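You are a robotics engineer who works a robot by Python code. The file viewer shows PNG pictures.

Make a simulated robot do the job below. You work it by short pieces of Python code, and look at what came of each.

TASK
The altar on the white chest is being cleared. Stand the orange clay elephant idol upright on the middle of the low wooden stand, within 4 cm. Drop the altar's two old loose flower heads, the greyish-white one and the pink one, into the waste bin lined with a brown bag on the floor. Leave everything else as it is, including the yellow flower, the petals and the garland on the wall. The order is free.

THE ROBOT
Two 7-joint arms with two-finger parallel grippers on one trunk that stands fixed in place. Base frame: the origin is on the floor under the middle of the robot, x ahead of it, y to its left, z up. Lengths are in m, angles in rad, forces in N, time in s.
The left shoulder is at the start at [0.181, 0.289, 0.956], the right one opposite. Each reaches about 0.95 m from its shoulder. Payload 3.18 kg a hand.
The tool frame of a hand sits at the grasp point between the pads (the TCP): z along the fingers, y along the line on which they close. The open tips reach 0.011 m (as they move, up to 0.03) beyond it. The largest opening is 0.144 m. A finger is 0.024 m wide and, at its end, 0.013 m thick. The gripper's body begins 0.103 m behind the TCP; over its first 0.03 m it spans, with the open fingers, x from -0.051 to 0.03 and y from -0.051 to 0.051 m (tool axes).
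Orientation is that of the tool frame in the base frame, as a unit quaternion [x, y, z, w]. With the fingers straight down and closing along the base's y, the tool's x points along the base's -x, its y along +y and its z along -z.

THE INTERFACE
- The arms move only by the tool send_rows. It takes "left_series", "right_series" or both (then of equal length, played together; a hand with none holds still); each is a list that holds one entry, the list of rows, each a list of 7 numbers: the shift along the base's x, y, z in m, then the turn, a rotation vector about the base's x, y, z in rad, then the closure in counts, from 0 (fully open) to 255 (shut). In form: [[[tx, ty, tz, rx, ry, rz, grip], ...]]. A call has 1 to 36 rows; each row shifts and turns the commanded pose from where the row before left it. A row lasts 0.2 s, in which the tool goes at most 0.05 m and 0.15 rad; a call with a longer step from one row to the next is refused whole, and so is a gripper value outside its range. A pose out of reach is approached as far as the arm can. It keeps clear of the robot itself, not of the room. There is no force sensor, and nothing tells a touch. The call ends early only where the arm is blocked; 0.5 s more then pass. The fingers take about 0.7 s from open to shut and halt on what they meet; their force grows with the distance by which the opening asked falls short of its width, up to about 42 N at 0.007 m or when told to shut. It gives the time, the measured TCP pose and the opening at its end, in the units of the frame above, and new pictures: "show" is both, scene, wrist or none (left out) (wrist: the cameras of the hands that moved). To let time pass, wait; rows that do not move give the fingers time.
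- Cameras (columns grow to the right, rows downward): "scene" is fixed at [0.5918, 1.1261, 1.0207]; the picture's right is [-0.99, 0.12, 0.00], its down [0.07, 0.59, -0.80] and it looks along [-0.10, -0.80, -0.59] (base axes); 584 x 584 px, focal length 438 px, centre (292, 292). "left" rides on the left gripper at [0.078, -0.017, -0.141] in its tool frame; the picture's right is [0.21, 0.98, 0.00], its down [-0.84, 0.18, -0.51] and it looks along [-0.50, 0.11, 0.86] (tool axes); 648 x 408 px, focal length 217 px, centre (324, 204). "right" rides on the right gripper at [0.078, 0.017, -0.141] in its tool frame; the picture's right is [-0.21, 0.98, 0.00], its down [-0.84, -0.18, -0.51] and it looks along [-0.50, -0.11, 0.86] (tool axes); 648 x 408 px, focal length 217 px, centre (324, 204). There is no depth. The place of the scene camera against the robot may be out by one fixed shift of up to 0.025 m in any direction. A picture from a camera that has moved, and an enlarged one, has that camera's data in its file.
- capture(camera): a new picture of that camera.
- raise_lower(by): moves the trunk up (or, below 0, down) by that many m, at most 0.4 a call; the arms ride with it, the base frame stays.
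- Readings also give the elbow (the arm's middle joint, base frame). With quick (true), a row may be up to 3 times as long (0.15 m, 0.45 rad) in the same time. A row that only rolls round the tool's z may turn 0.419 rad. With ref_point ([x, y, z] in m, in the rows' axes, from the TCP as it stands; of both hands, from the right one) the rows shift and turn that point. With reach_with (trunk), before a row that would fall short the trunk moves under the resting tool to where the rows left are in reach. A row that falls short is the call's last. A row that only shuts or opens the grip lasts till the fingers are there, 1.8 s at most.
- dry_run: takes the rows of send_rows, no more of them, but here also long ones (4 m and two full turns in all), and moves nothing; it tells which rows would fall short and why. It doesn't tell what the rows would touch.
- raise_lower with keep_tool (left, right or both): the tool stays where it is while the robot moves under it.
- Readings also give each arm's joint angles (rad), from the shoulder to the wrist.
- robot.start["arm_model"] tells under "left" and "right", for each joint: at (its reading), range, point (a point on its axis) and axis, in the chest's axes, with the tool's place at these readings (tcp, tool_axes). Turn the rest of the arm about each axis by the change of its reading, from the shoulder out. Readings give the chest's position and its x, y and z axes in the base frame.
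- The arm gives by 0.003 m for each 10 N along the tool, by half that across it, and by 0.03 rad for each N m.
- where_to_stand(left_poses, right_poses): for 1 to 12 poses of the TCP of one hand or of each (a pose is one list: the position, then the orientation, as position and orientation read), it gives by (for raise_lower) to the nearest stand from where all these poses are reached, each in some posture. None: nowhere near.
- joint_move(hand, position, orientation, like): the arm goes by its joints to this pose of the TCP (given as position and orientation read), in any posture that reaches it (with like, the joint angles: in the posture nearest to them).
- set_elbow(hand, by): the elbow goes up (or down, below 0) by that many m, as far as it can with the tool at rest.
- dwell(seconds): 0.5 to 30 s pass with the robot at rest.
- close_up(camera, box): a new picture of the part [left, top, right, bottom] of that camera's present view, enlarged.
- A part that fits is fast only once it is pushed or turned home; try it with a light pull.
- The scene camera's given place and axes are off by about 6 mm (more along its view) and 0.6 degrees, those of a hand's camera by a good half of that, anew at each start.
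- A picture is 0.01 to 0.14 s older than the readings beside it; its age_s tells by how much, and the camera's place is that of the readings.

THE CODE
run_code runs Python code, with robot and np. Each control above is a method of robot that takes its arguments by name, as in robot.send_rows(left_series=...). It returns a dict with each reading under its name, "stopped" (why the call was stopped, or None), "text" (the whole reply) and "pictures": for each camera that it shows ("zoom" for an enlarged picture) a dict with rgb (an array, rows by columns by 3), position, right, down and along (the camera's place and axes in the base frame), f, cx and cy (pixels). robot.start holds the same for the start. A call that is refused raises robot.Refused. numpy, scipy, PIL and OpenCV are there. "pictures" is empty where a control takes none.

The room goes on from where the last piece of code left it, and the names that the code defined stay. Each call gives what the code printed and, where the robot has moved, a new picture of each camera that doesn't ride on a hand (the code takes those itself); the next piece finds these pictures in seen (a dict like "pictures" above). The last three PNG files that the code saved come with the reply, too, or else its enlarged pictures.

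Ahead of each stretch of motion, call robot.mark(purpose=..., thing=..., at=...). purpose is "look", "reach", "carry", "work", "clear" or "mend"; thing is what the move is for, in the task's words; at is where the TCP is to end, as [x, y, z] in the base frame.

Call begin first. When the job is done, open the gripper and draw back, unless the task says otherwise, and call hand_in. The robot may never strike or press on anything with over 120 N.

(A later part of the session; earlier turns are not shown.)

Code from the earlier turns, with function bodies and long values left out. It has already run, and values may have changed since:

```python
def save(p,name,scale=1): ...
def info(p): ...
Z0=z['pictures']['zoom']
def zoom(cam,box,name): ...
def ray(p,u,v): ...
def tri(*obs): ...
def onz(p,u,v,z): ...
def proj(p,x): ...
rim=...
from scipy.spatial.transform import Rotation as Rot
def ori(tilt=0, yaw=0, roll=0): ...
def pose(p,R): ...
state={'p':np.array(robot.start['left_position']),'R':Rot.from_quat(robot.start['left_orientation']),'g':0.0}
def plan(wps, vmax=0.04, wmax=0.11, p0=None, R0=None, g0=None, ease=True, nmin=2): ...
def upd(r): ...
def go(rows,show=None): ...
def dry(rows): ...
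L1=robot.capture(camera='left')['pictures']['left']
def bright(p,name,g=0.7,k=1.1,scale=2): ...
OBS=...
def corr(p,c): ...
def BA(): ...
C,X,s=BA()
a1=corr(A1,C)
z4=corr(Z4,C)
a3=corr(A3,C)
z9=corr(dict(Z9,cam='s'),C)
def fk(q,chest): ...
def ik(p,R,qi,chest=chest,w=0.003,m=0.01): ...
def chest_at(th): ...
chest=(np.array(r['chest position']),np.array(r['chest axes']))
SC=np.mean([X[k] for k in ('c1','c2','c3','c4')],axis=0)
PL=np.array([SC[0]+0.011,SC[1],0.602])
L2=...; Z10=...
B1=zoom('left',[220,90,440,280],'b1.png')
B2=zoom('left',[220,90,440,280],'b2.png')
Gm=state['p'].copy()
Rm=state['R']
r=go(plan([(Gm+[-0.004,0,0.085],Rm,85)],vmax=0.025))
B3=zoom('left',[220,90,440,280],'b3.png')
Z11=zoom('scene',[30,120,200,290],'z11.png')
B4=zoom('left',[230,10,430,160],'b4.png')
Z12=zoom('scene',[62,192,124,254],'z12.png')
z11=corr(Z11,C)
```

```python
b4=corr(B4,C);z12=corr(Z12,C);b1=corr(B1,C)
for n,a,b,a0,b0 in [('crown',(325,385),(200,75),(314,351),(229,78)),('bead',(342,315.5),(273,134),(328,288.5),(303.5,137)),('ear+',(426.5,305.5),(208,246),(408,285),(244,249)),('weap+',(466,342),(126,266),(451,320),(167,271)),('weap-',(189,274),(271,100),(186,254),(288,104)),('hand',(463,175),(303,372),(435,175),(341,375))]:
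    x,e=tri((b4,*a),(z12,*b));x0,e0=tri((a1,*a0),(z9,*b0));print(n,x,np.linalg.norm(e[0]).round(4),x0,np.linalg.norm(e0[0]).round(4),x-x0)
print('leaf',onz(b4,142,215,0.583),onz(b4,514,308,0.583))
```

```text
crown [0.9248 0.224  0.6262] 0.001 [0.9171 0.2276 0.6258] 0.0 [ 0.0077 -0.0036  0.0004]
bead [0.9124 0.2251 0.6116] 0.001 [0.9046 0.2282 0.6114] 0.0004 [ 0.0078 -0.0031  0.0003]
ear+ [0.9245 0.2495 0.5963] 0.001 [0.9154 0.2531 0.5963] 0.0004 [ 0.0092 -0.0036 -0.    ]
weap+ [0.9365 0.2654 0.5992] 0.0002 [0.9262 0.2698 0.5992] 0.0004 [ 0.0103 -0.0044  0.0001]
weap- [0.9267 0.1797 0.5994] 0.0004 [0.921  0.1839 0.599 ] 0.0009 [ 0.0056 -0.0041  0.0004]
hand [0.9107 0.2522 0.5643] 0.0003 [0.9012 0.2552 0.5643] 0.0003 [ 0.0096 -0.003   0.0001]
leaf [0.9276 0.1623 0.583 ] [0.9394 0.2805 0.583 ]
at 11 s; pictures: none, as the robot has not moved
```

```python
def totool(p,u,v,yt,tp,tR):
    o,d=ray(p,u,v);o=tR.inv().apply(o-tp);d=tR.inv().apply(d);return o+d*(yt-o[1])/d[1]
b2=corr(B2,C);b3=corr(B3,C)
print('at 0.1186')
for n,uv,y in [('L tip near',(297,312),-1),('L root near',(160,470),-1),('L root far',(160,610),-1),('L contact',(257,420),-1),('R tip near',(935,436),1),('R root near',(1066,628),1),('R root far',(1003,742),1),('R contact',(950,535),1)]:
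    print(n,totool(b2,uv[0]/2,uv[1]/2,y*0.0593,Gm,Rm))
print('at 0.0957')
for n,uv,y in [('L tip near',(368,315),-1),('L tip far',(362,425),-1),('L root near',(255,460),-1),('L root far',(253,600),-1),('R tip near',(871,413),1),('R tip far',(835,512),1),('R root near',(980,595),1),('R root far',(918,708),1)]:
    print(n,totool(b3,uv[0]/2,uv[1]/2,y*0.0478,state['p'],state['R']))
# idol outline in its mid-plane x
Ri=Rot.from_euler('z',-7.5,degrees=True);ci=np.array([0.934,0.222,0])
def onplane(p,u,v,dx):
    o,d=ray(p,u,v);o=Ri.inv().apply(o-ci);d=Ri.inv().apply(d);return o+d*(dx-o[0])/d[0]
for n,uv in [('leaf',(282,430)),('leaf low',(350,336)),('mace',(388,285)),('mace low',(430,222)),('base',(436,150)),('leaf+',(1028,615)),('leaf low+',(985,497)),('mace+',(991,430)),('base+',(1018,235))]:
    print(n,onplane(b4,uv[0]/2,uv[1]/2,0),onplane(b4,uv[0]/2,uv[1]/2,-0.008))
for t in (49,53,57):
  for g in [(0.944,0.2207,0.574),(0.948,0.22,0.571),(0.942,0.221,0.55)]:
    R_=ori(t,-7.5);q,e=ik(np.array(g),R_,np.array(r['left_joint angles']),chest,m=0.003);print(t,g,q,round(e,4))
```

```text
at 0.1186
L tip near [ 0.0148 -0.0593  0.0065]
L root near [ 0.0148 -0.0593 -0.0469]
L root far [-0.0048 -0.0593 -0.0484]
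L contact [ 0.0042 -0.0593 -0.0127]
R tip near [0.0092 0.0593 0.0207]
R root near [ 0.0104  0.0593 -0.0398]
R root far [-0.0113  0.0593 -0.0404]
R contact [-0.0001  0.0593 -0.0006]
at 0.0957
L tip near [ 0.0145 -0.0478  0.0106]
L tip far [-0.0083 -0.0478  0.0132]
L root near [ 0.0178 -0.0478 -0.047 ]
L root far [-0.0031 -0.0478 -0.0469]
R tip near [0.0099 0.0478 0.0228]
R tip far [-0.0127  0.0478  0.0216]
R root near [ 0.012   0.0478 -0.039 ]
R root far [-0.0105  0.0478 -0.0379]
leaf [ 0.     -0.06    0.5841] [-0.008  -0.0582  0.5898]
leaf low [ 0.     -0.0537  0.5658] [-0.008  -0.0522  0.5723]
mace [ 0.     -0.0499  0.5553] [-0.008  -0.0486  0.5624]
mace low [ 0.     -0.0459  0.5423] [-0.008  -0.0448  0.55  ]
base [ 0.     -0.0474  0.5292] [-0.008  -0.0462  0.5376]
leaf+ [0.     0.0598 0.5812] [-0.008   0.0557  0.587 ]
leaf low+ [0.     0.0502 0.562 ] [-0.008   0.0465  0.5688]
mace+ [0.     0.05   0.5493] [-0.008   0.0463  0.5567]
base+ [0.     0.0511 0.5097] [-0.008   0.0474  0.519 ]
49 (0.944, 0.2207, 0.574) [-0.8794  2.5619  1.3958  1.3859  0.8686 -0.8546  1.4044] 0.0
49 (0.948, 0.22, 0.571) [-0.9901  2.5626  1.5706  1.3659  0.8585 -0.9081  1.3   ] 0.001
49 (0.942, 0.221, 0.55) [-1.0275  2.5626  1.5706  1.3621  0.8055 -0.8868  1.3222] 0.001
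53 (0.944, 0.2207, 0.574) [-0.8412  2.5578  1.2915  1.4176  0.7065 -0.8015  1.5833] 0.0
53 (0.948, 0.22, 0.571) [-0.8816  2.5618  1.3496  1.3939  0.7094 -0.8067  1.5347] 0.0
53 (0.942, 0.221, 0.55) [-0.9262  2.5619  1.3598  1.3872  0.6505 -0.7972  1.5617] 0.0
57 (0.944, 0.2207, 0.574) [-0.8938  2.5398  1.3322  1.4407  0.5495 -0.8094  1.673 ] 0.0
57 (0.948, 0.22, 0.571) [-0.8983  2.5514  1.3321  1.4172  0.5466 -0.7957  1.6672] 0.0
57 (0.942, 0.221, 0.55) [-0.941   2.5532  1.3383  1.4074  0.4867 -0.7878  1.6994] 0.0
at 11 s; pictures: none, as the robot has not moved
```

```python
L1['cam']='l';l1=corr(L1,C);z0=corr(Z0,C)
rimL=[(467,170),(480,110),(520,45),(905,45),(933,110),(942,170),(925,240),(870,302),(790,345),(720,359),(560,312),(500,262)]
def circ(P):
    A=np.c_[2*P[:,:2],np.ones(len(P))];s=np.linalg.lstsq(A,(P[:,:2]**2).sum(1),rcond=None)[0]
    return s[:2],np.sqrt(s[2]+s[0]**2+s[1]**2),np.std(np.linalg.norm(P[:,:2]-s[:2],axis=1))
for z in (0.544,0.548,0.552,0.556):
    print(z,circ(np.array([onz(z0,*uv,z) for uv in rim])),circ(np.array([onz(l1,uv[0]/2,uv[1]/2,z) for uv in rimL])))
# inner floor edge
print('floor edge',[np.linalg.norm(onz(a3,u/2,v/2,0.525)[:2]-[0.893,0.25]).round(4) for u,v in [(100,560),(105,700),(150,400),(260,200)]])
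x,e=tri((b4,478,205),(z12,168,470));print('bulb+',x,e,Ri.inv().apply(x-ci))
x,e=tri((b4,492,250),(z12,150,436));print('leaf bottom+',x,e,Ri.inv().apply(x-ci))
x,e=tri((b4,512,308),(z12,108,357));print('leaf tip+',x,e,Ri.inv().apply(x-ci))
```

```text
0.544 (array([0.895 , 0.2447]), np.float64(0.14196676113270282), np.float64(0.0011953139577794154)) (array([0.896 , 0.2585]), np.float64(0.14397594068371874), np.float64(0.0021325795130873876))
0.548 (array([0.8924, 0.2522]), np.float64(0.1407728635586515), np.float64(0.0011852617284897028)) (array([0.8922, 0.2578]), np.float64(0.14146544806671485), np.float64(0.0020953939590472293))
0.552 (array([0.8898, 0.2597]), np.float64(0.1395789659845946), np.float64(0.001175209499199994)) (array([0.8885, 0.2571]), np.float64(0.13895495544972133), np.float64(0.002058208405007122))
0.556 (array([0.8872, 0.2672]), np.float64(0.13838506841053744), np.float64(0.001165157269910187)) (array([0.8847, 0.2564]), np.float64(0.1364444628327143), np.float64(0.002021022850966971))
floor edge [np.float64(0.1262), np.float64(0.1258), np.float64(0.1246), np.float64(0.1253)]
bulb+ [0.9409 0.2652 0.5471] [array([ 0.0004, -0.0001,  0.0004]), array([-0.0004,  0.0001, -0.0004])] [0.0012 0.0438 0.5471]
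leaf bottom+ [0.9407 0.2721 0.5611] [array([-0.0007,  0.0002, -0.0008]), array([ 0.0007, -0.0002,  0.0008])] [0.0001 0.0505 0.5611]
leaf tip+ [0.94   0.2798 0.5836] [array([ 0.0004, -0.0001,  0.0006]), array([-0.0004,  0.0001, -0.0006])] [-0.0016  0.058   0.5836]
at 11 s; pictures: none, as the robot has not moved
```

```python
Z10['cam']='s';z10=corr(Z10,C)
print('camera px in z10',proj(z10,L2['position'])*2, L2['position'])
o,d=ray(z10,1005/2,468/2);print('housing low corner',o+d*(L2['position'][1]+0.012-o[1])/d[1])
Rg=ori(49,-7.5);tz=Rg.apply([0,0,1])
G=ci+Ri.apply([-0.002,0,0.551]);print(G)
state['g']=25
rows=[[0,0,0,0,0,0,25]]+plan([(G+Ri.apply([-0.02,0,0.05]),Rg,25),(G-0.018*tz,Rg,25),(G,Rg,25)],vmax=0.022)
dry(rows);print(np.round(state['p']+np.cumsum(np.array(rows)[:,:3],0),4))
```

```text
camera px in z10 [974.0085 427.1501] [0.7741 0.2203 0.6141]
housing low corner [0.7657 0.2323 0.6077]
[0.932  0.2223 0.551 ]
9 every row is in reach
[[0.9294 0.2249 0.6637]
 [0.9259 0.2249 0.6572]
 [0.9198 0.2249 0.6431]
 [0.9145 0.2249 0.6241]
 [0.9123 0.2249 0.605 ]
 [0.9133 0.2247 0.585 ]
 [0.9175 0.2242 0.5657]
 [0.9256 0.2231 0.5551]
 [0.932  0.2223 0.551 ]]
at 11 s; pictures: scene
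```

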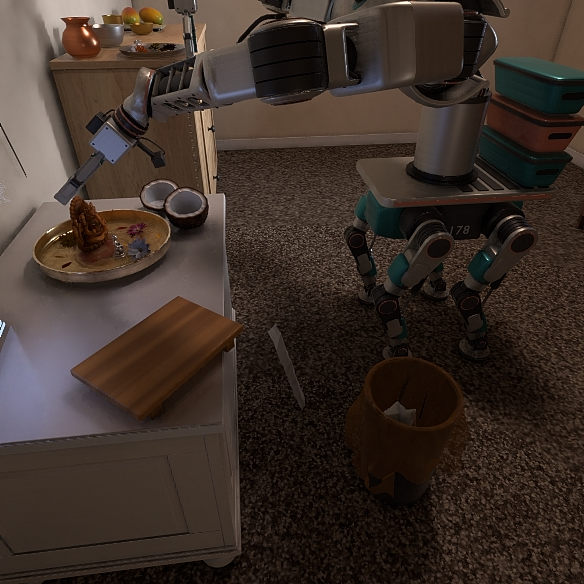

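```python
robot.mark(purpose='mend',thing='orange clay elephant idol',at=G.tolist())
r=go(rows)
B5=zoom('left',[220,100,440,290],'b5.png');B5['cam']='l';bright(B5,'b5.png',0.6,1.15,2)
Z13=zoom('scene',[40,170,180,310],'z13.png');bright(Z13,'z13.png',0.7,1.1,2)
```

```text
time_s: 13.2
left_position: [0.9311, 0.2236, 0.5539]
left_orientation: [0.06, 0.909, -0.025, 0.412]
left_grip_width: 0.1292
left_joint angles: [-0.833, 2.562, 1.258, 1.417, 0.801, -0.81, 1.536]
left_elbow: [0.5201, 0.4637, 0.8531]
right_position: [0.7139, -0.4331, 0.8148]
right_orientation: [0.001, 1.0, 0.0, -0.002]
right_grip_width: 0.1435
right_joint angles: [2.651, 0.977, -1.422, 1.506, -2.405, 2.433, 2.761]
right_elbow: [0.4272, -0.5714, 0.9572]
left joints allow a turn about the tool's z of: [4.538, -1.745]
trunk travel left (down, up): [0.0, 0.369]
chest position: [0.192, -0.0007, 0.9208]
chest axes: [[0.6385, -0.0001, -0.7696], [0.0, 1.0, -0.0001], [0.7696, 0.0001, 0.6385]]
at 13 s; pictures: scene, b5.png, z13.png
```

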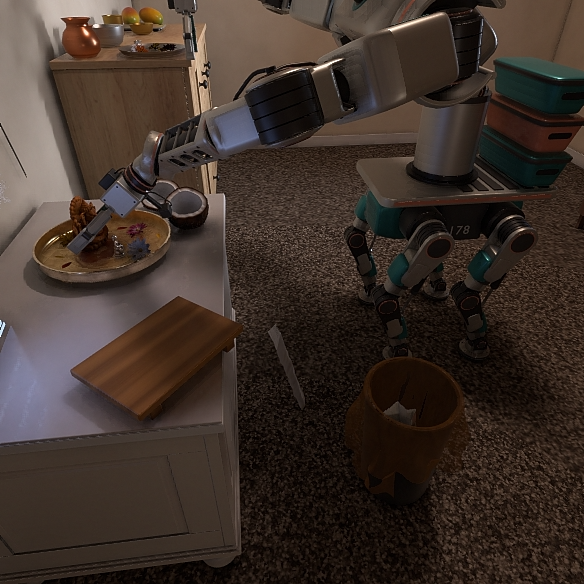

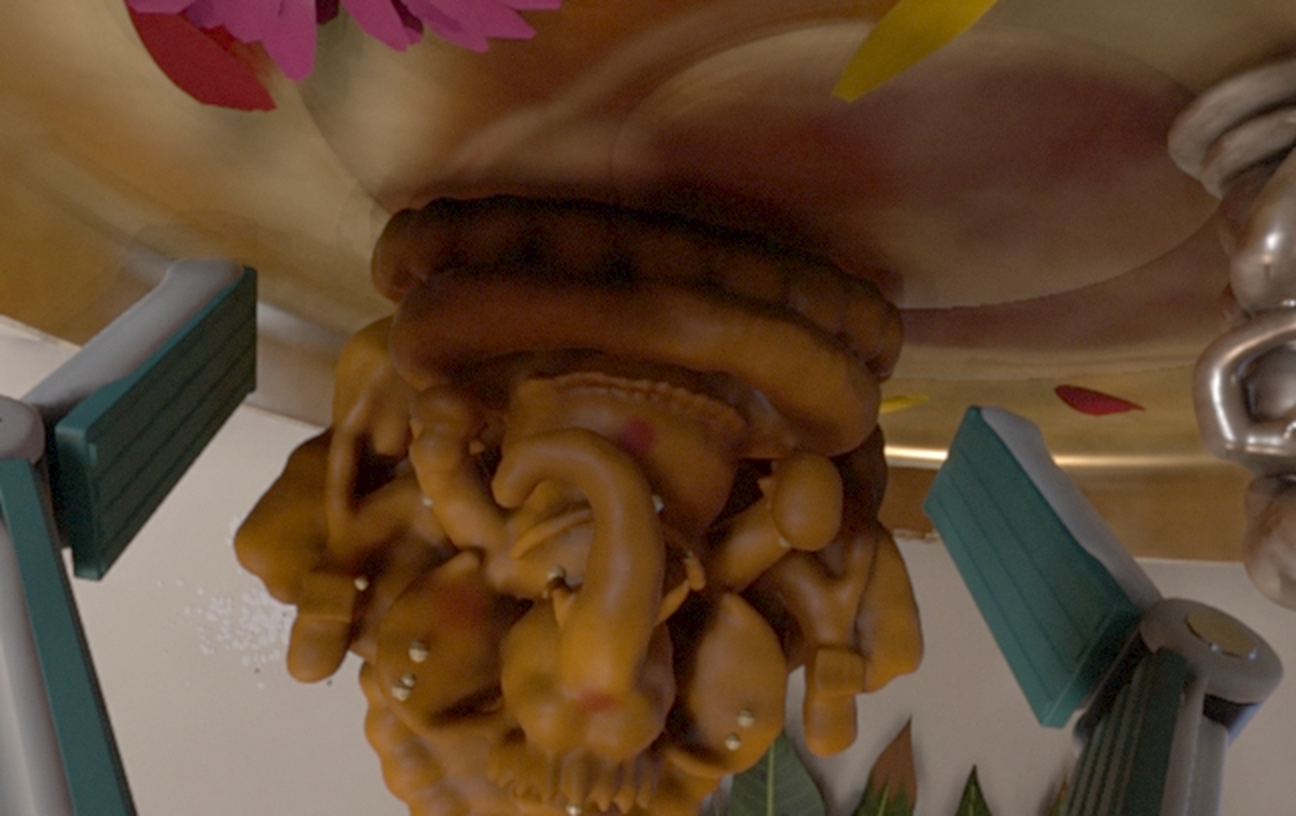

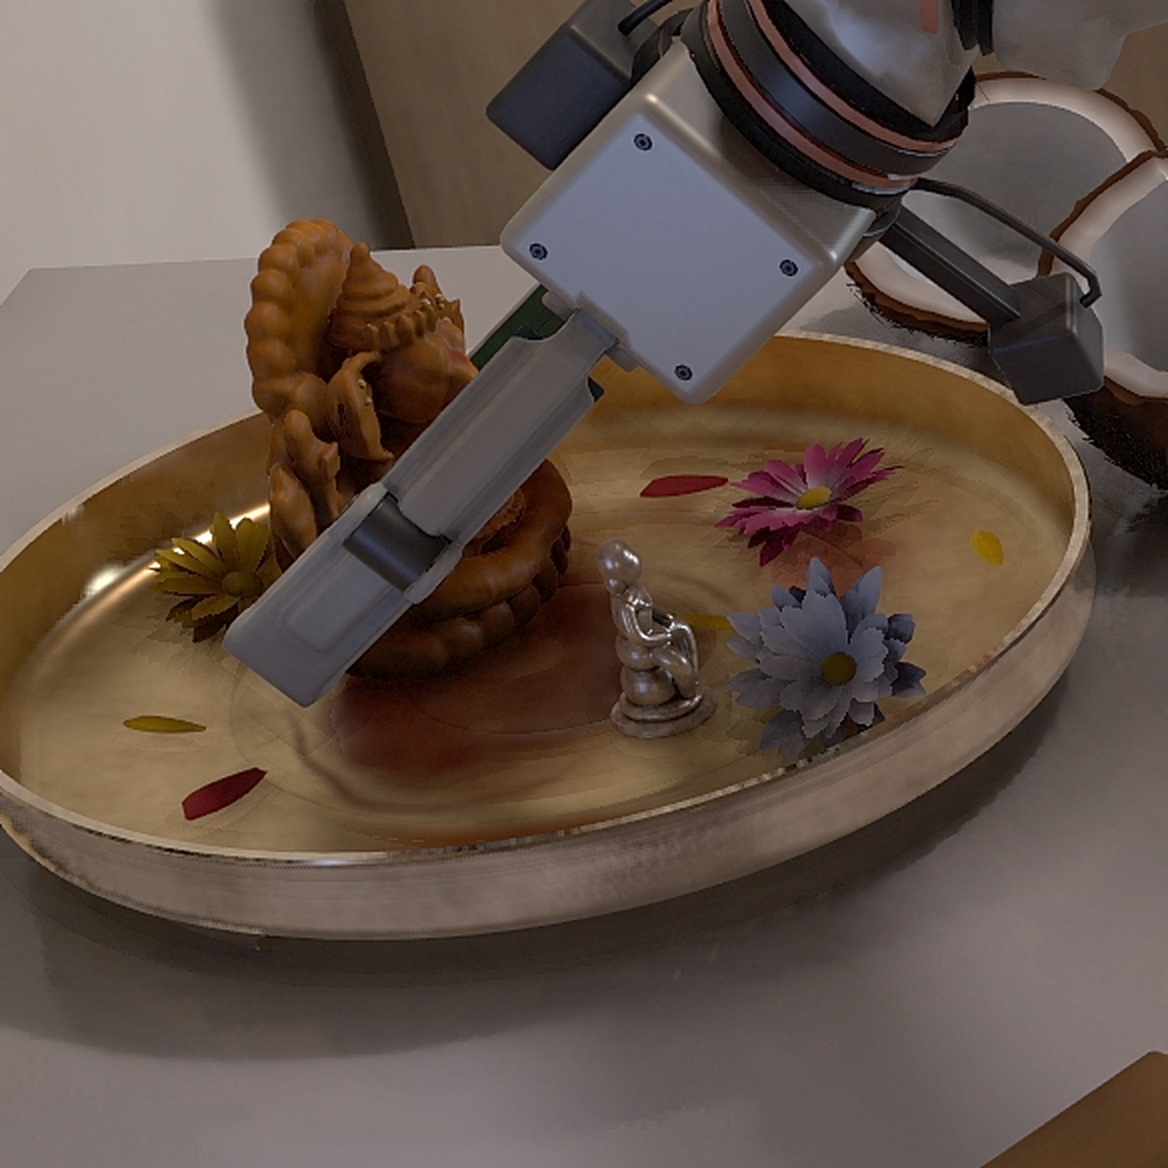

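```python
rows=[[0.003,-0.0012,-0.003,0,0,0,45],[0,0,0,0,0,0,45],[0,0,0,0,0,0,255]]
t=robot.dry_run(left_series=[rows])['text'];print(t)
if 'every row' in t:
    r=go(rows)
    B6=zoom('left',[220,100,440,290],'b6.png');B6['cam']='l';bright(B6,'b6.png',0.6,1.15,2)
    Z14=zoom('scene',[40,170,180,310],'z14.png');bright(Z14,'z14.png',0.7,1.1,2)
```

```text
every row is in reach
time_s: 14.7
left_position: [0.9345, 0.2224, 0.5505]
left_orientation: [0.06, 0.909, -0.025, 0.412]
left_grip_width: 0.1094
left_joint angles: [-0.894, 2.56, 1.347, 1.396, 0.805, -0.831, 1.471]
left_elbow: [0.517, 0.4642, 0.837]
right_position: [0.7139, -0.4332, 0.8145]
right_orientation: [0.001, 1.0, 0.0, -0.003]
right_grip_width: 0.1435
right_joint angles: [2.649, 0.977, -1.422, 1.506, -2.405, 2.433, 2.763]
right_elbow: [0.4293, -0.5711, 0.9578]
left joints allow a turn about the tool's z of: [4.363, -1.745]
trunk travel left (down, up): [0.0, 0.369]
chest position: [0.1918, -0.0008, 0.9212]
chest axes: [[0.6394, 0.0, -0.7689], [0.0, 1.0, 0.0], [0.7689, 0.0, 0.6394]]
at 15 s; pictures: scene, b6.png, z14.png
```

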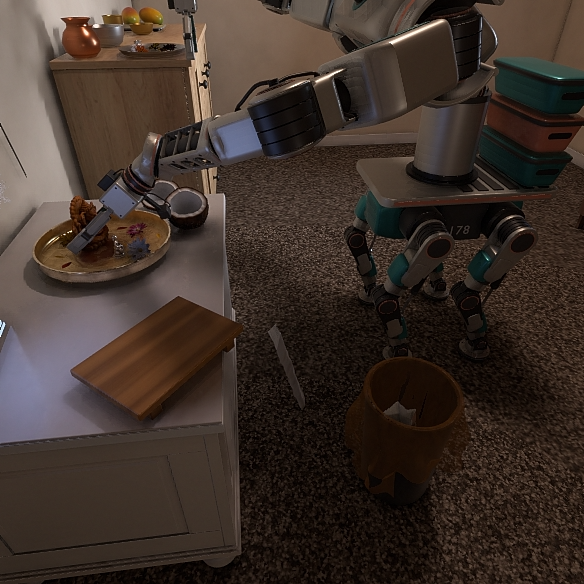

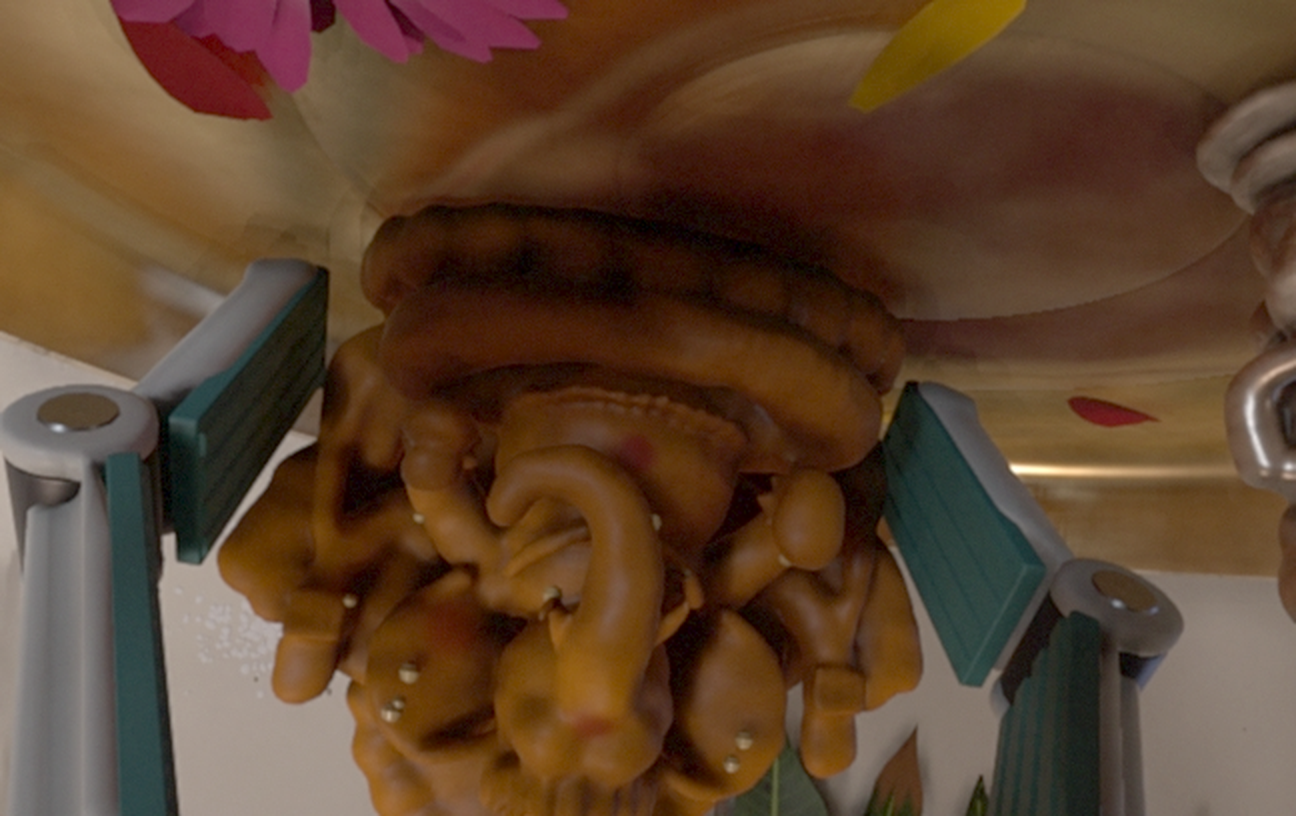

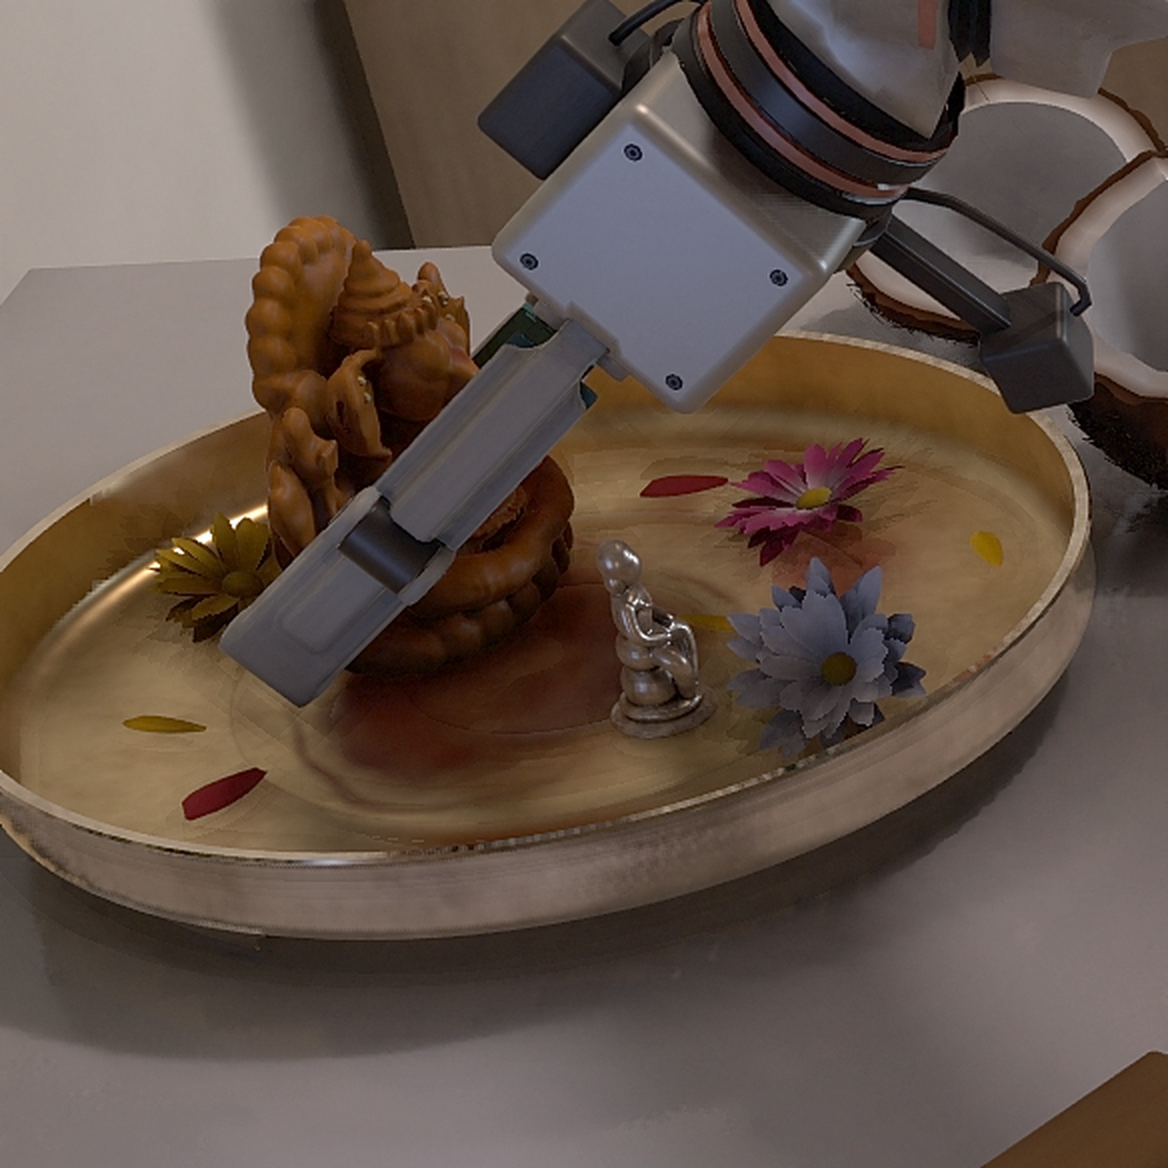

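```python
Gm=state['p'].copy();Rm=state['R']
PL=np.array([SC[0]+0.008,SC[1],0.572])
robot.mark(purpose='carry',thing='orange clay elephant idol',at=PL.tolist())
r=go([[0,0,0.004,0,0,0,255],[0,0,0.008,0,0,0,255],[0,0,0.008,0,0,0,255]])
B7=zoom('left',[220,100,440,290],'b7.png');B7['cam']='l';bright(B7,'b7.png',0.6,1.15,2)
Z15=zoom('scene',[40,170,180,310],'z15.png');bright(Z15,'z15.png',0.7,1.1,2)
```

```text
time_s: 15.8
left_position: [0.9337, 0.222, 0.5696]
left_orientation: [0.06, 0.909, -0.025, 0.412]
left_grip_width: 0.1094
left_joint angles: [-0.859, 2.548, 1.344, 1.431, 0.843, -0.859, 1.468]
left_elbow: [0.5184, 0.4664, 0.8471]
right_position: [0.714, -0.4332, 0.8147]
right_orientation: [0.001, 1.0, 0.0, -0.003]
right_grip_width: 0.1435
right_joint angles: [2.649, 0.977, -1.422, 1.506, -2.405, 2.433, 2.763]
right_elbow: [0.4293, -0.5711, 0.9578]
left joints allow a turn about the tool's z of: [4.538, -1.745]
trunk travel left (down, up): [0.0, 0.369]
chest position: [0.192, -0.0008, 0.9211]
chest axes: [[0.6393, -0.0001, -0.769], [0.0, 1.0, -0.0001], [0.769, 0.0, 0.6393]]
at 16 s; pictures: scene, b7.png, z15.png
```

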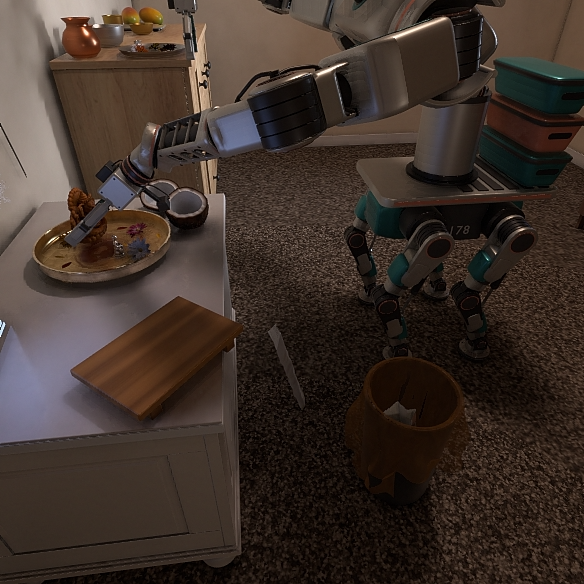

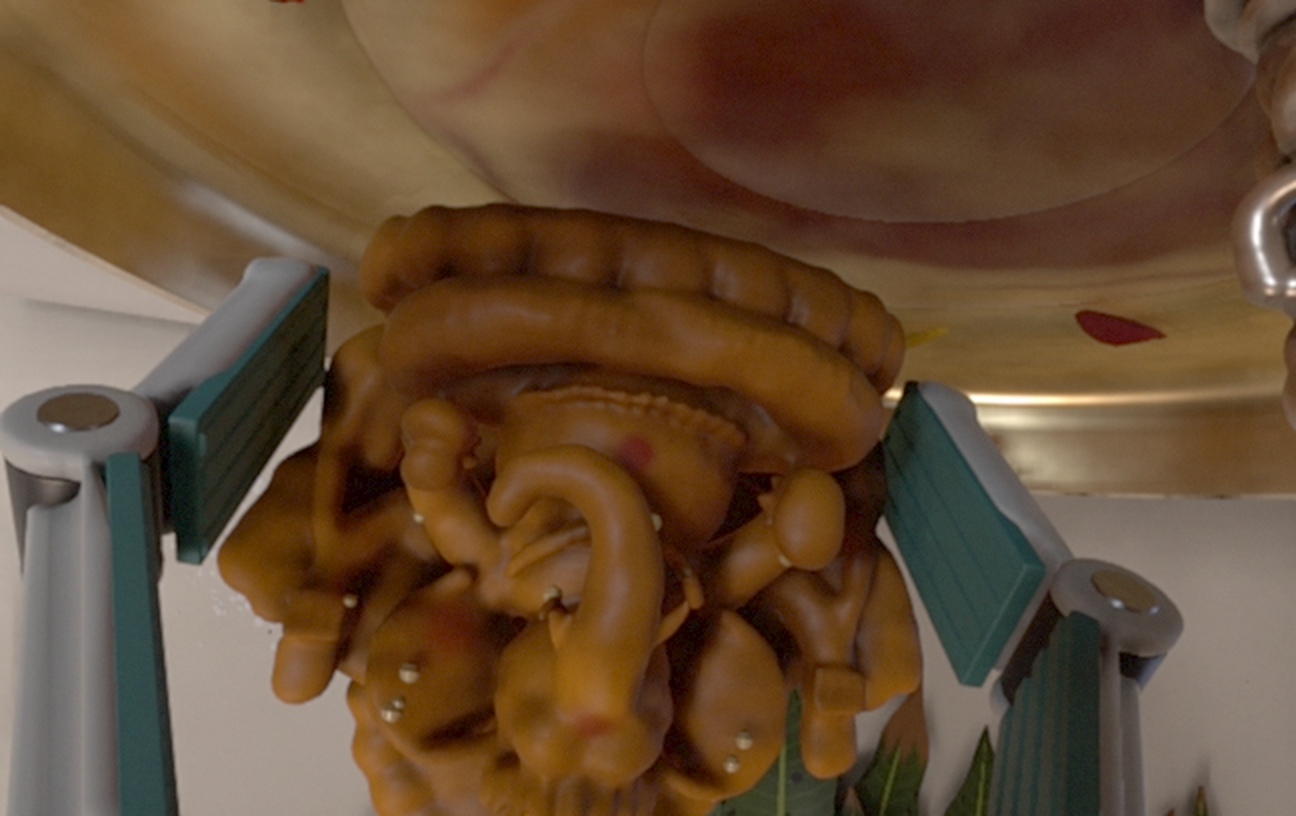

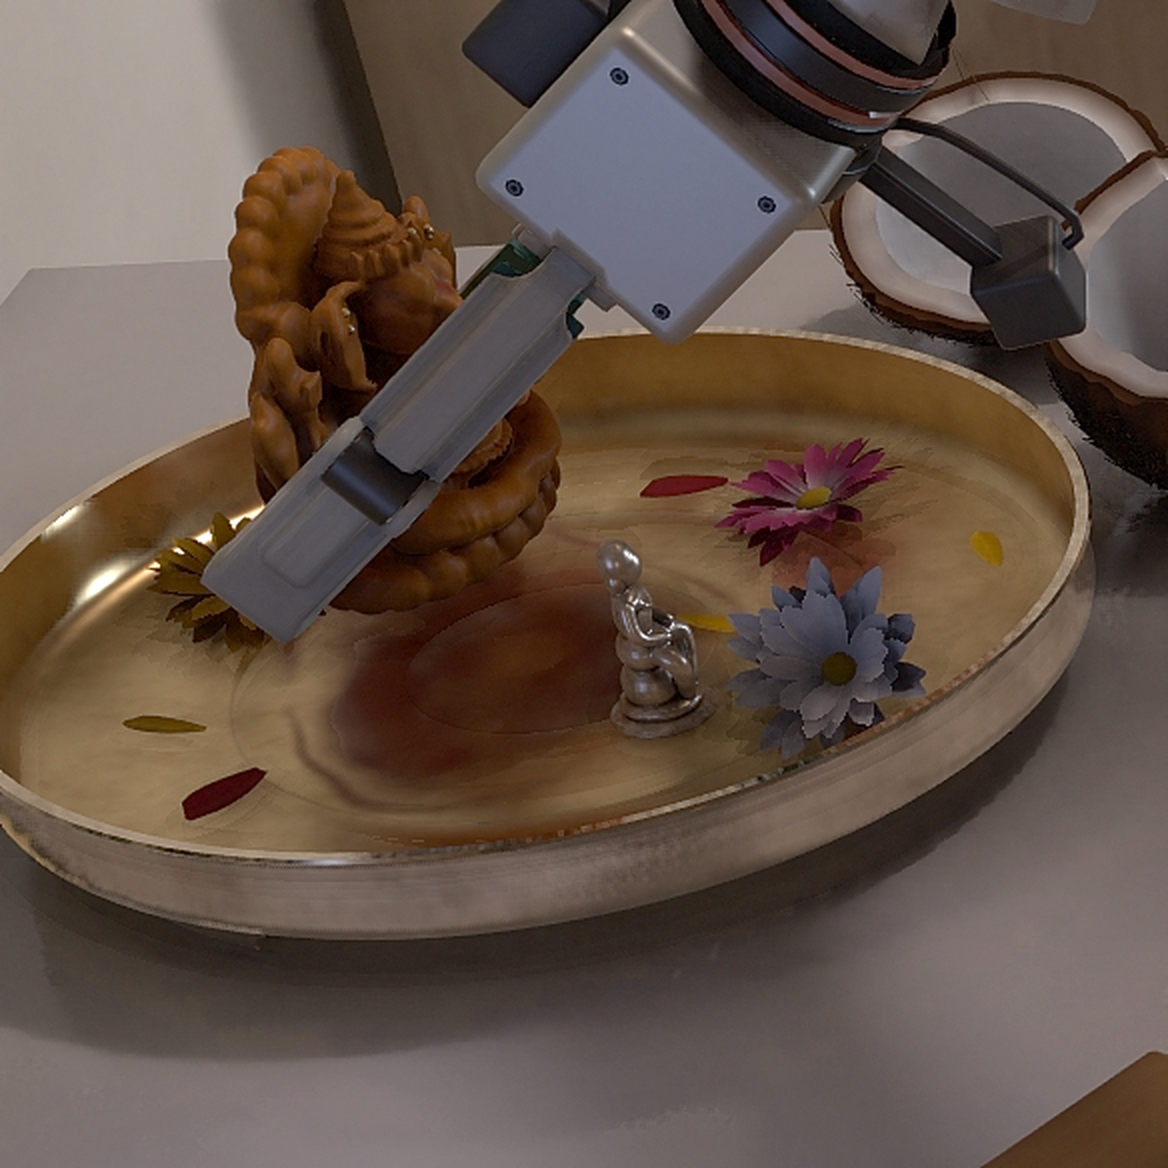

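```python
PL=np.array([SC[0]+0.007,SC[1]-0.0005,0.5715])
rows=plan([((0.931,0.224,0.625),Rm,255),((0.89,0.33,0.645),Rm,255),((0.77,0.57,0.63),Rm,255),(PL+[0,0,0.018],Rm,255)],vmax=0.032)
t=robot.dry_run(left_series=[rows])['text'];print(len(rows),t)
if 'every row' in t:
    r=go(rows)
    B8=zoom('left',[220,100,440,290],'b8.png');B8['cam']='l';bright(B8,'b8.png',0.6,1.15,2)
    L3=robot.capture(camera='left')['pictures']['left'];L3['cam']='l';bright(L3,'l3.png',0.7,1.1,2)
    Z16=zoom('scene',[55,225,275,445],'z16.png');Z16['cam']='s';bright(Z16,'z16.png',0.7,1.1,2)
```

```text
18 every row is in reach
time_s: 19.9
left_position: [0.7336, 0.6138, 0.5899]
left_orientation: [0.061, 0.908, -0.026, 0.413]
left_grip_width: 0.1094
left_joint angles: [-0.63, 1.587, 1.079, 1.693, 1.55, -0.342, 0.145]
left_elbow: [0.2375, 0.6503, 0.8939]
right_position: [0.7141, -0.433, 0.8145]
right_orientation: [0.001, 1.0, 0.0, -0.003]
right_grip_width: 0.1435
right_joint angles: [2.646, 0.977, -1.422, 1.506, -2.405, 2.429, 2.763]
right_elbow: [0.4293, -0.5711, 0.9578]
left joints allow a turn about the tool's z of: [3.142, -2.793]
trunk travel left (down, up): [0.0, 0.369]
chest position: [0.1914, 0.0005, 0.9214]
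chest axes: [[0.641, -0.0001, -0.7676], [0.0, 1.0, -0.0002], [0.7676, 0.0001, 0.641]]
at 20 s; pictures: scene, b8.png, l3.png, z16.png
```

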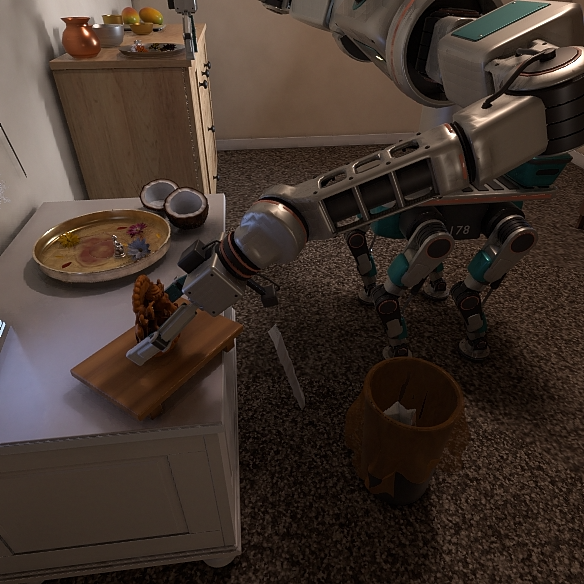

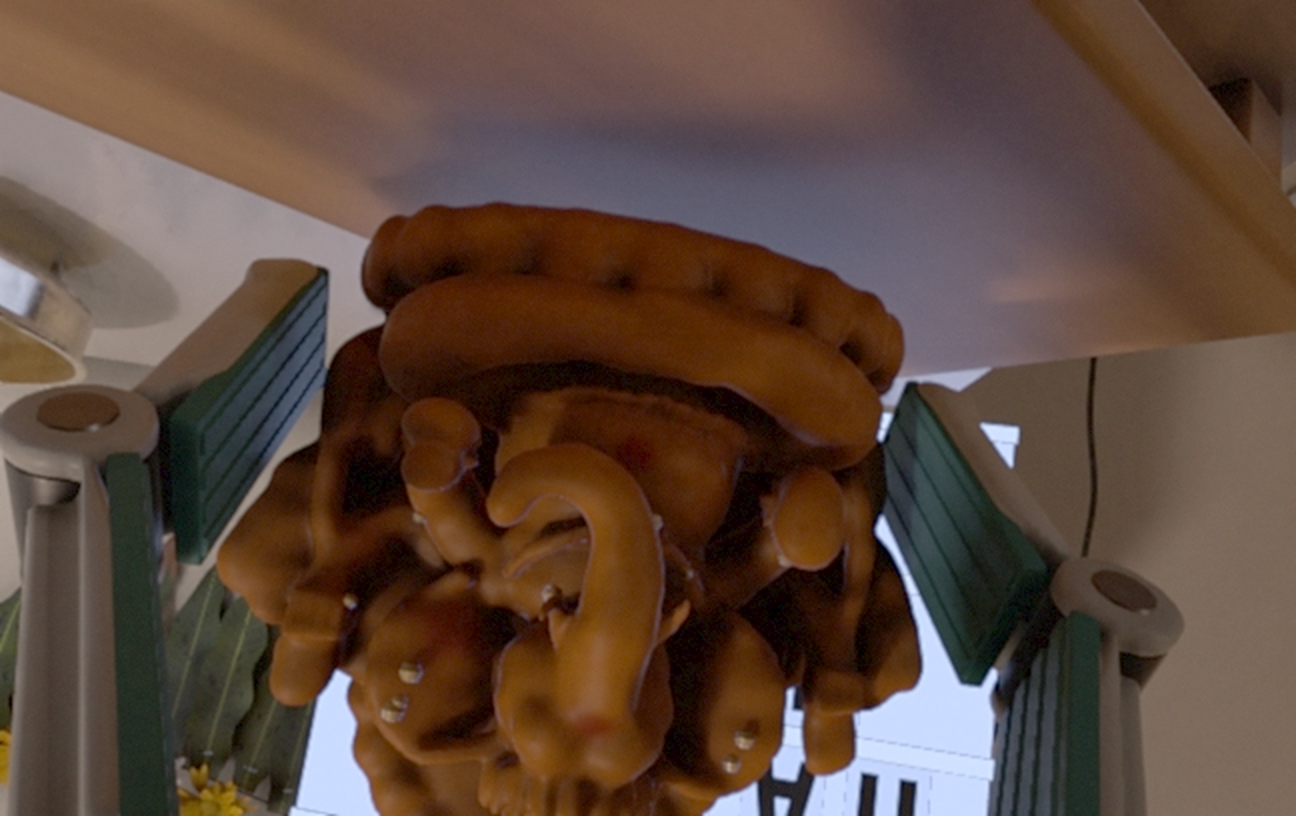

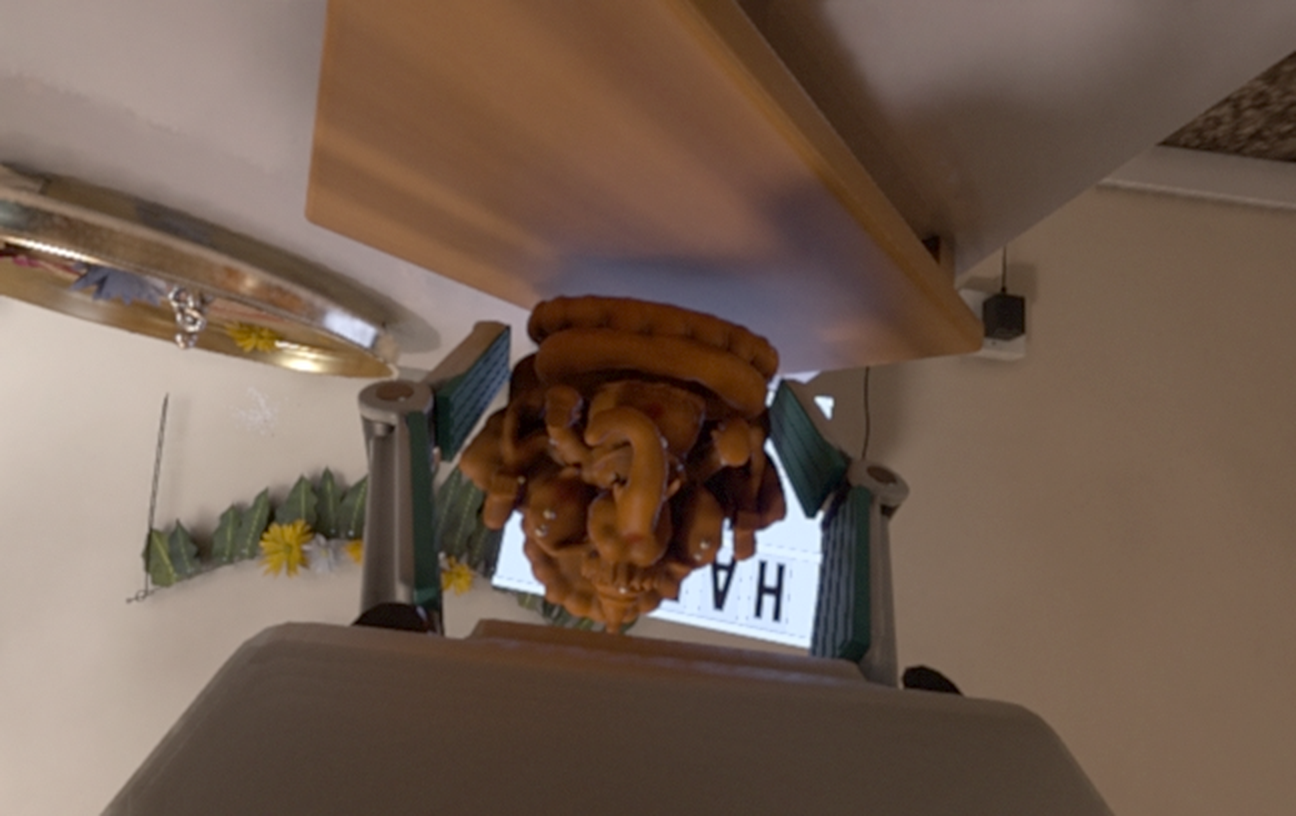

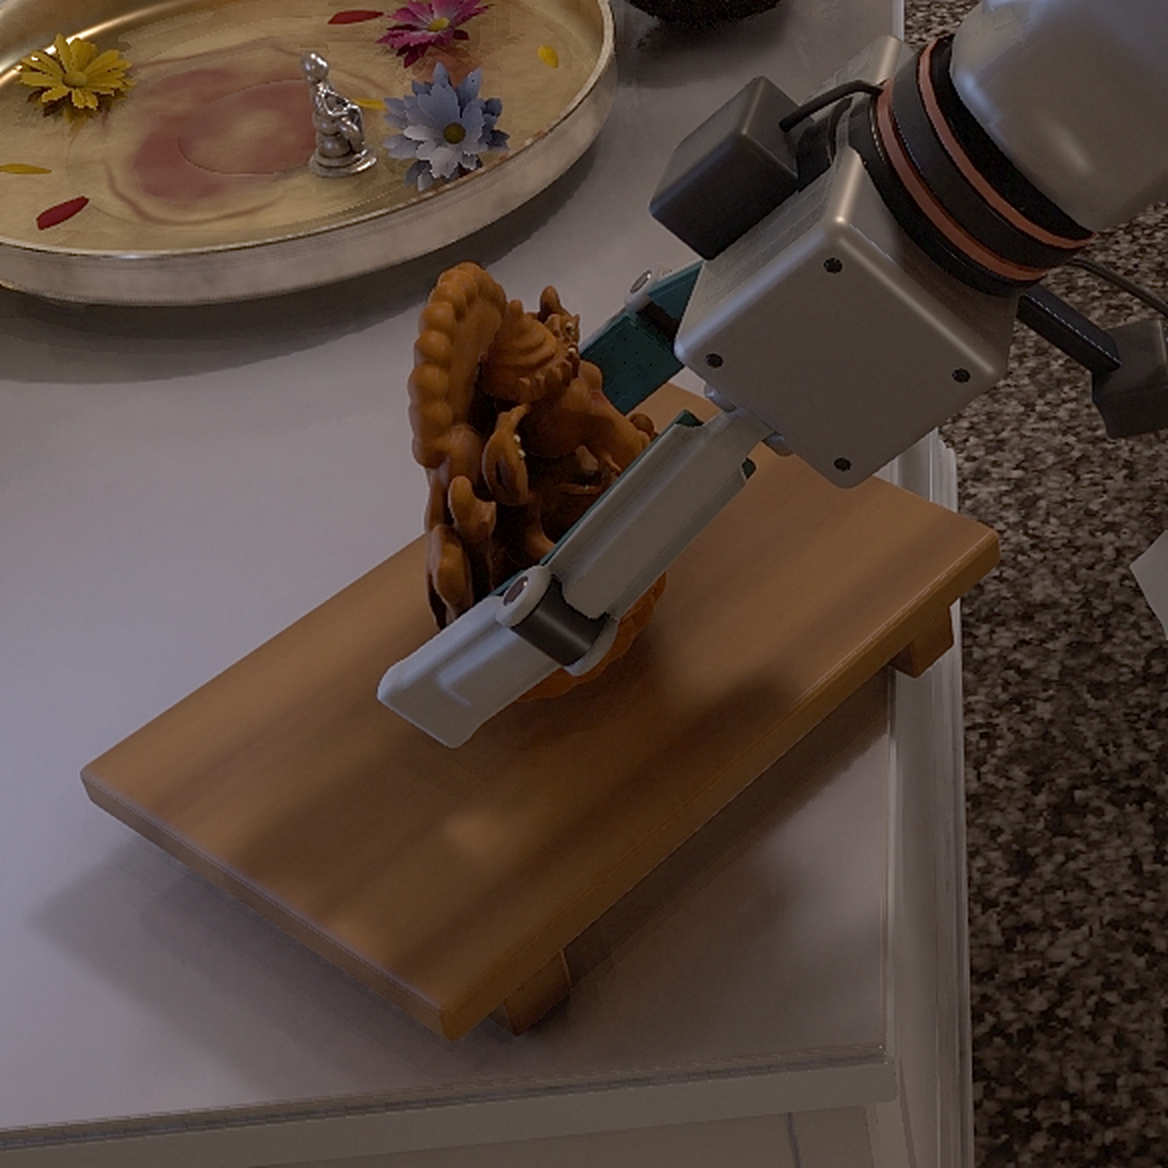

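```python
OBS['c1'].append((L3,153,108.5));OBS['c3'].append((L3,491,174))
OBS['silver'].append((L2,483.5,169));OBS['red1'].append((L2,429,167));OBS['yel2'].append((L2,402.5,54));OBS['crown'].append((L2,317,265))
C,X,s=BA();print(C,s.cost)
for n in X: print(n,X[n],[np.round(proj(corr(p,C),X[n])-[u,w],1) for p,u,w in OBS[n]])
print(np.mean([X[k] for k in ('c1','c2','c3','c4')],axis=0))
```

```text
{'s': array([ 0.0063,  0.0014, -0.0045,  0.0042,  0.0003, -0.01  ]), 'l': array([-0.0025,  0.0019, -0.001 ,  0.0008,  0.0014,  0.0002]), 'r': array([ 0.0005,  0.0009,  0.0009, -0.0039, -0.0006,  0.0051])} 12.462799714382543
c1 [0.7132 0.4822 0.5496] [array([0. , 0.2]), array([0.2, 2.3]), array([-0.1, -0.1])]
c2 [0.5994 0.5751 0.5491] [array([0.5, 0.2]), array([-0.4,  0.7])]
c3 [0.7408 0.7426 0.5483] [array([ 0. , -0.1]), array([ 2.2, -0. ]), array([-0.1, -0.1])]
c4 [0.8546 0.647  0.5469] [array([-0.1, -0.1]), array([ 0.1, -0.3])]
cc [0.636  0.7367 0.5105] [array([-0.1, -0.1]), array([ 0.1, -0.2])]
cf [ 0.6412 -0.0447  0.5135] [array([-0.1, -0.5]), array([ 0.2, -0.5]), array([0. , 0.1])]
cab [ 0.7104 -0.3994  0.7967] [array([-0., -0.]), array([-0.2, -0. ])]
silver [0.8605 0.2894 0.5713] [array([-0.6,  0.5]), array([-3.9, -1.9]), array([-0.3, -0.9]), array([ 0.2, -0.1])]
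red1 [0.9595 0.3177 0.527 ] [array([-1.4,  0.4]), array([-0.7, -1.5]), array([0.1, 0.3]), array([ 0.5, -0.4])]
pink [0.8359 0.1901 0.5346] [array([-0. ,  0.1]), array([0.3, 0.2])]
red2 [0.8773 0.1647 0.5268] [array([-0.1,  0.4]), array([1.3, 0.8])]
yel3 [0.7867 0.212  0.5278] [array([-0. ,  0.1]), array([0.4, 0.1])]
yel2 [0.8537 0.2456 0.5269] [array([-0.6, -0.6]), array([ 0.4, -2.2]), array([0.1, 0.2])]
crown [0.9177 0.2255 0.6275] [array([-1. , -0.6]), array([-0.6,  0.8]), array([0.2, 0.2])]
hand [0.9013 0.2535 0.5665] [array([-0.3,  1.2]), array([2.4, 1.8])]
weapon [0.927  0.2683 0.6004] [array([-0.1,  0.2]), array([0.3, 0.3])]
[0.727  0.6118 0.5485]
at 20 s; pictures: none, as the robot has not moved
```

```python
r=go([[0,-0.001,-0.008,0,0,0,255],[0,-0.0005,-0.007,0,0,0,255],[0,0,-0.003,0,0,0,255],[0,0,-0.0015,0,0,0,255]])
B9=zoom('left',[220,100,440,290],'b9.png');B9['cam']='l';bright(B9,'b9.png',0.6,1.15,2)
Z17=zoom('scene',[105,270,215,380],'z17.png');Z17['cam']='s';bright(Z17,'z17.png',0.6,1.15,2)
```

```text
time_s: 20.8
left_position: [0.7342, 0.6109, 0.5732]
left_orientation: [0.061, 0.908, -0.025, 0.414]
left_grip_width: 0.1094
left_joint angles: [-0.653, 1.614, 1.047, 1.67, 1.504, -0.278, 0.166]
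left_elbow: [0.2455, 0.6511, 0.894]
right_position: [0.7137, -0.4333, 0.8149]
right_orientation: [0.001, 1.0, 0.0, -0.002]
right_grip_width: 0.144
right_joint angles: [2.644, 0.977, -1.422, 1.506, -2.405, 2.429, 2.763]
right_elbow: [0.4293, -0.5711, 0.9578]
left joints allow a turn about the tool's z of: [3.142, -2.793]
trunk travel left (down, up): [0.0, 0.369]
chest position: [0.1909, 0.0003, 0.9216]
chest axes: [[0.6418, 0.0001, -0.7669], [0.0, 1.0, 0.0002], [0.7669, -0.0001, 0.6418]]
at 21 s; pictures: scene, b9.png, z17.png
```

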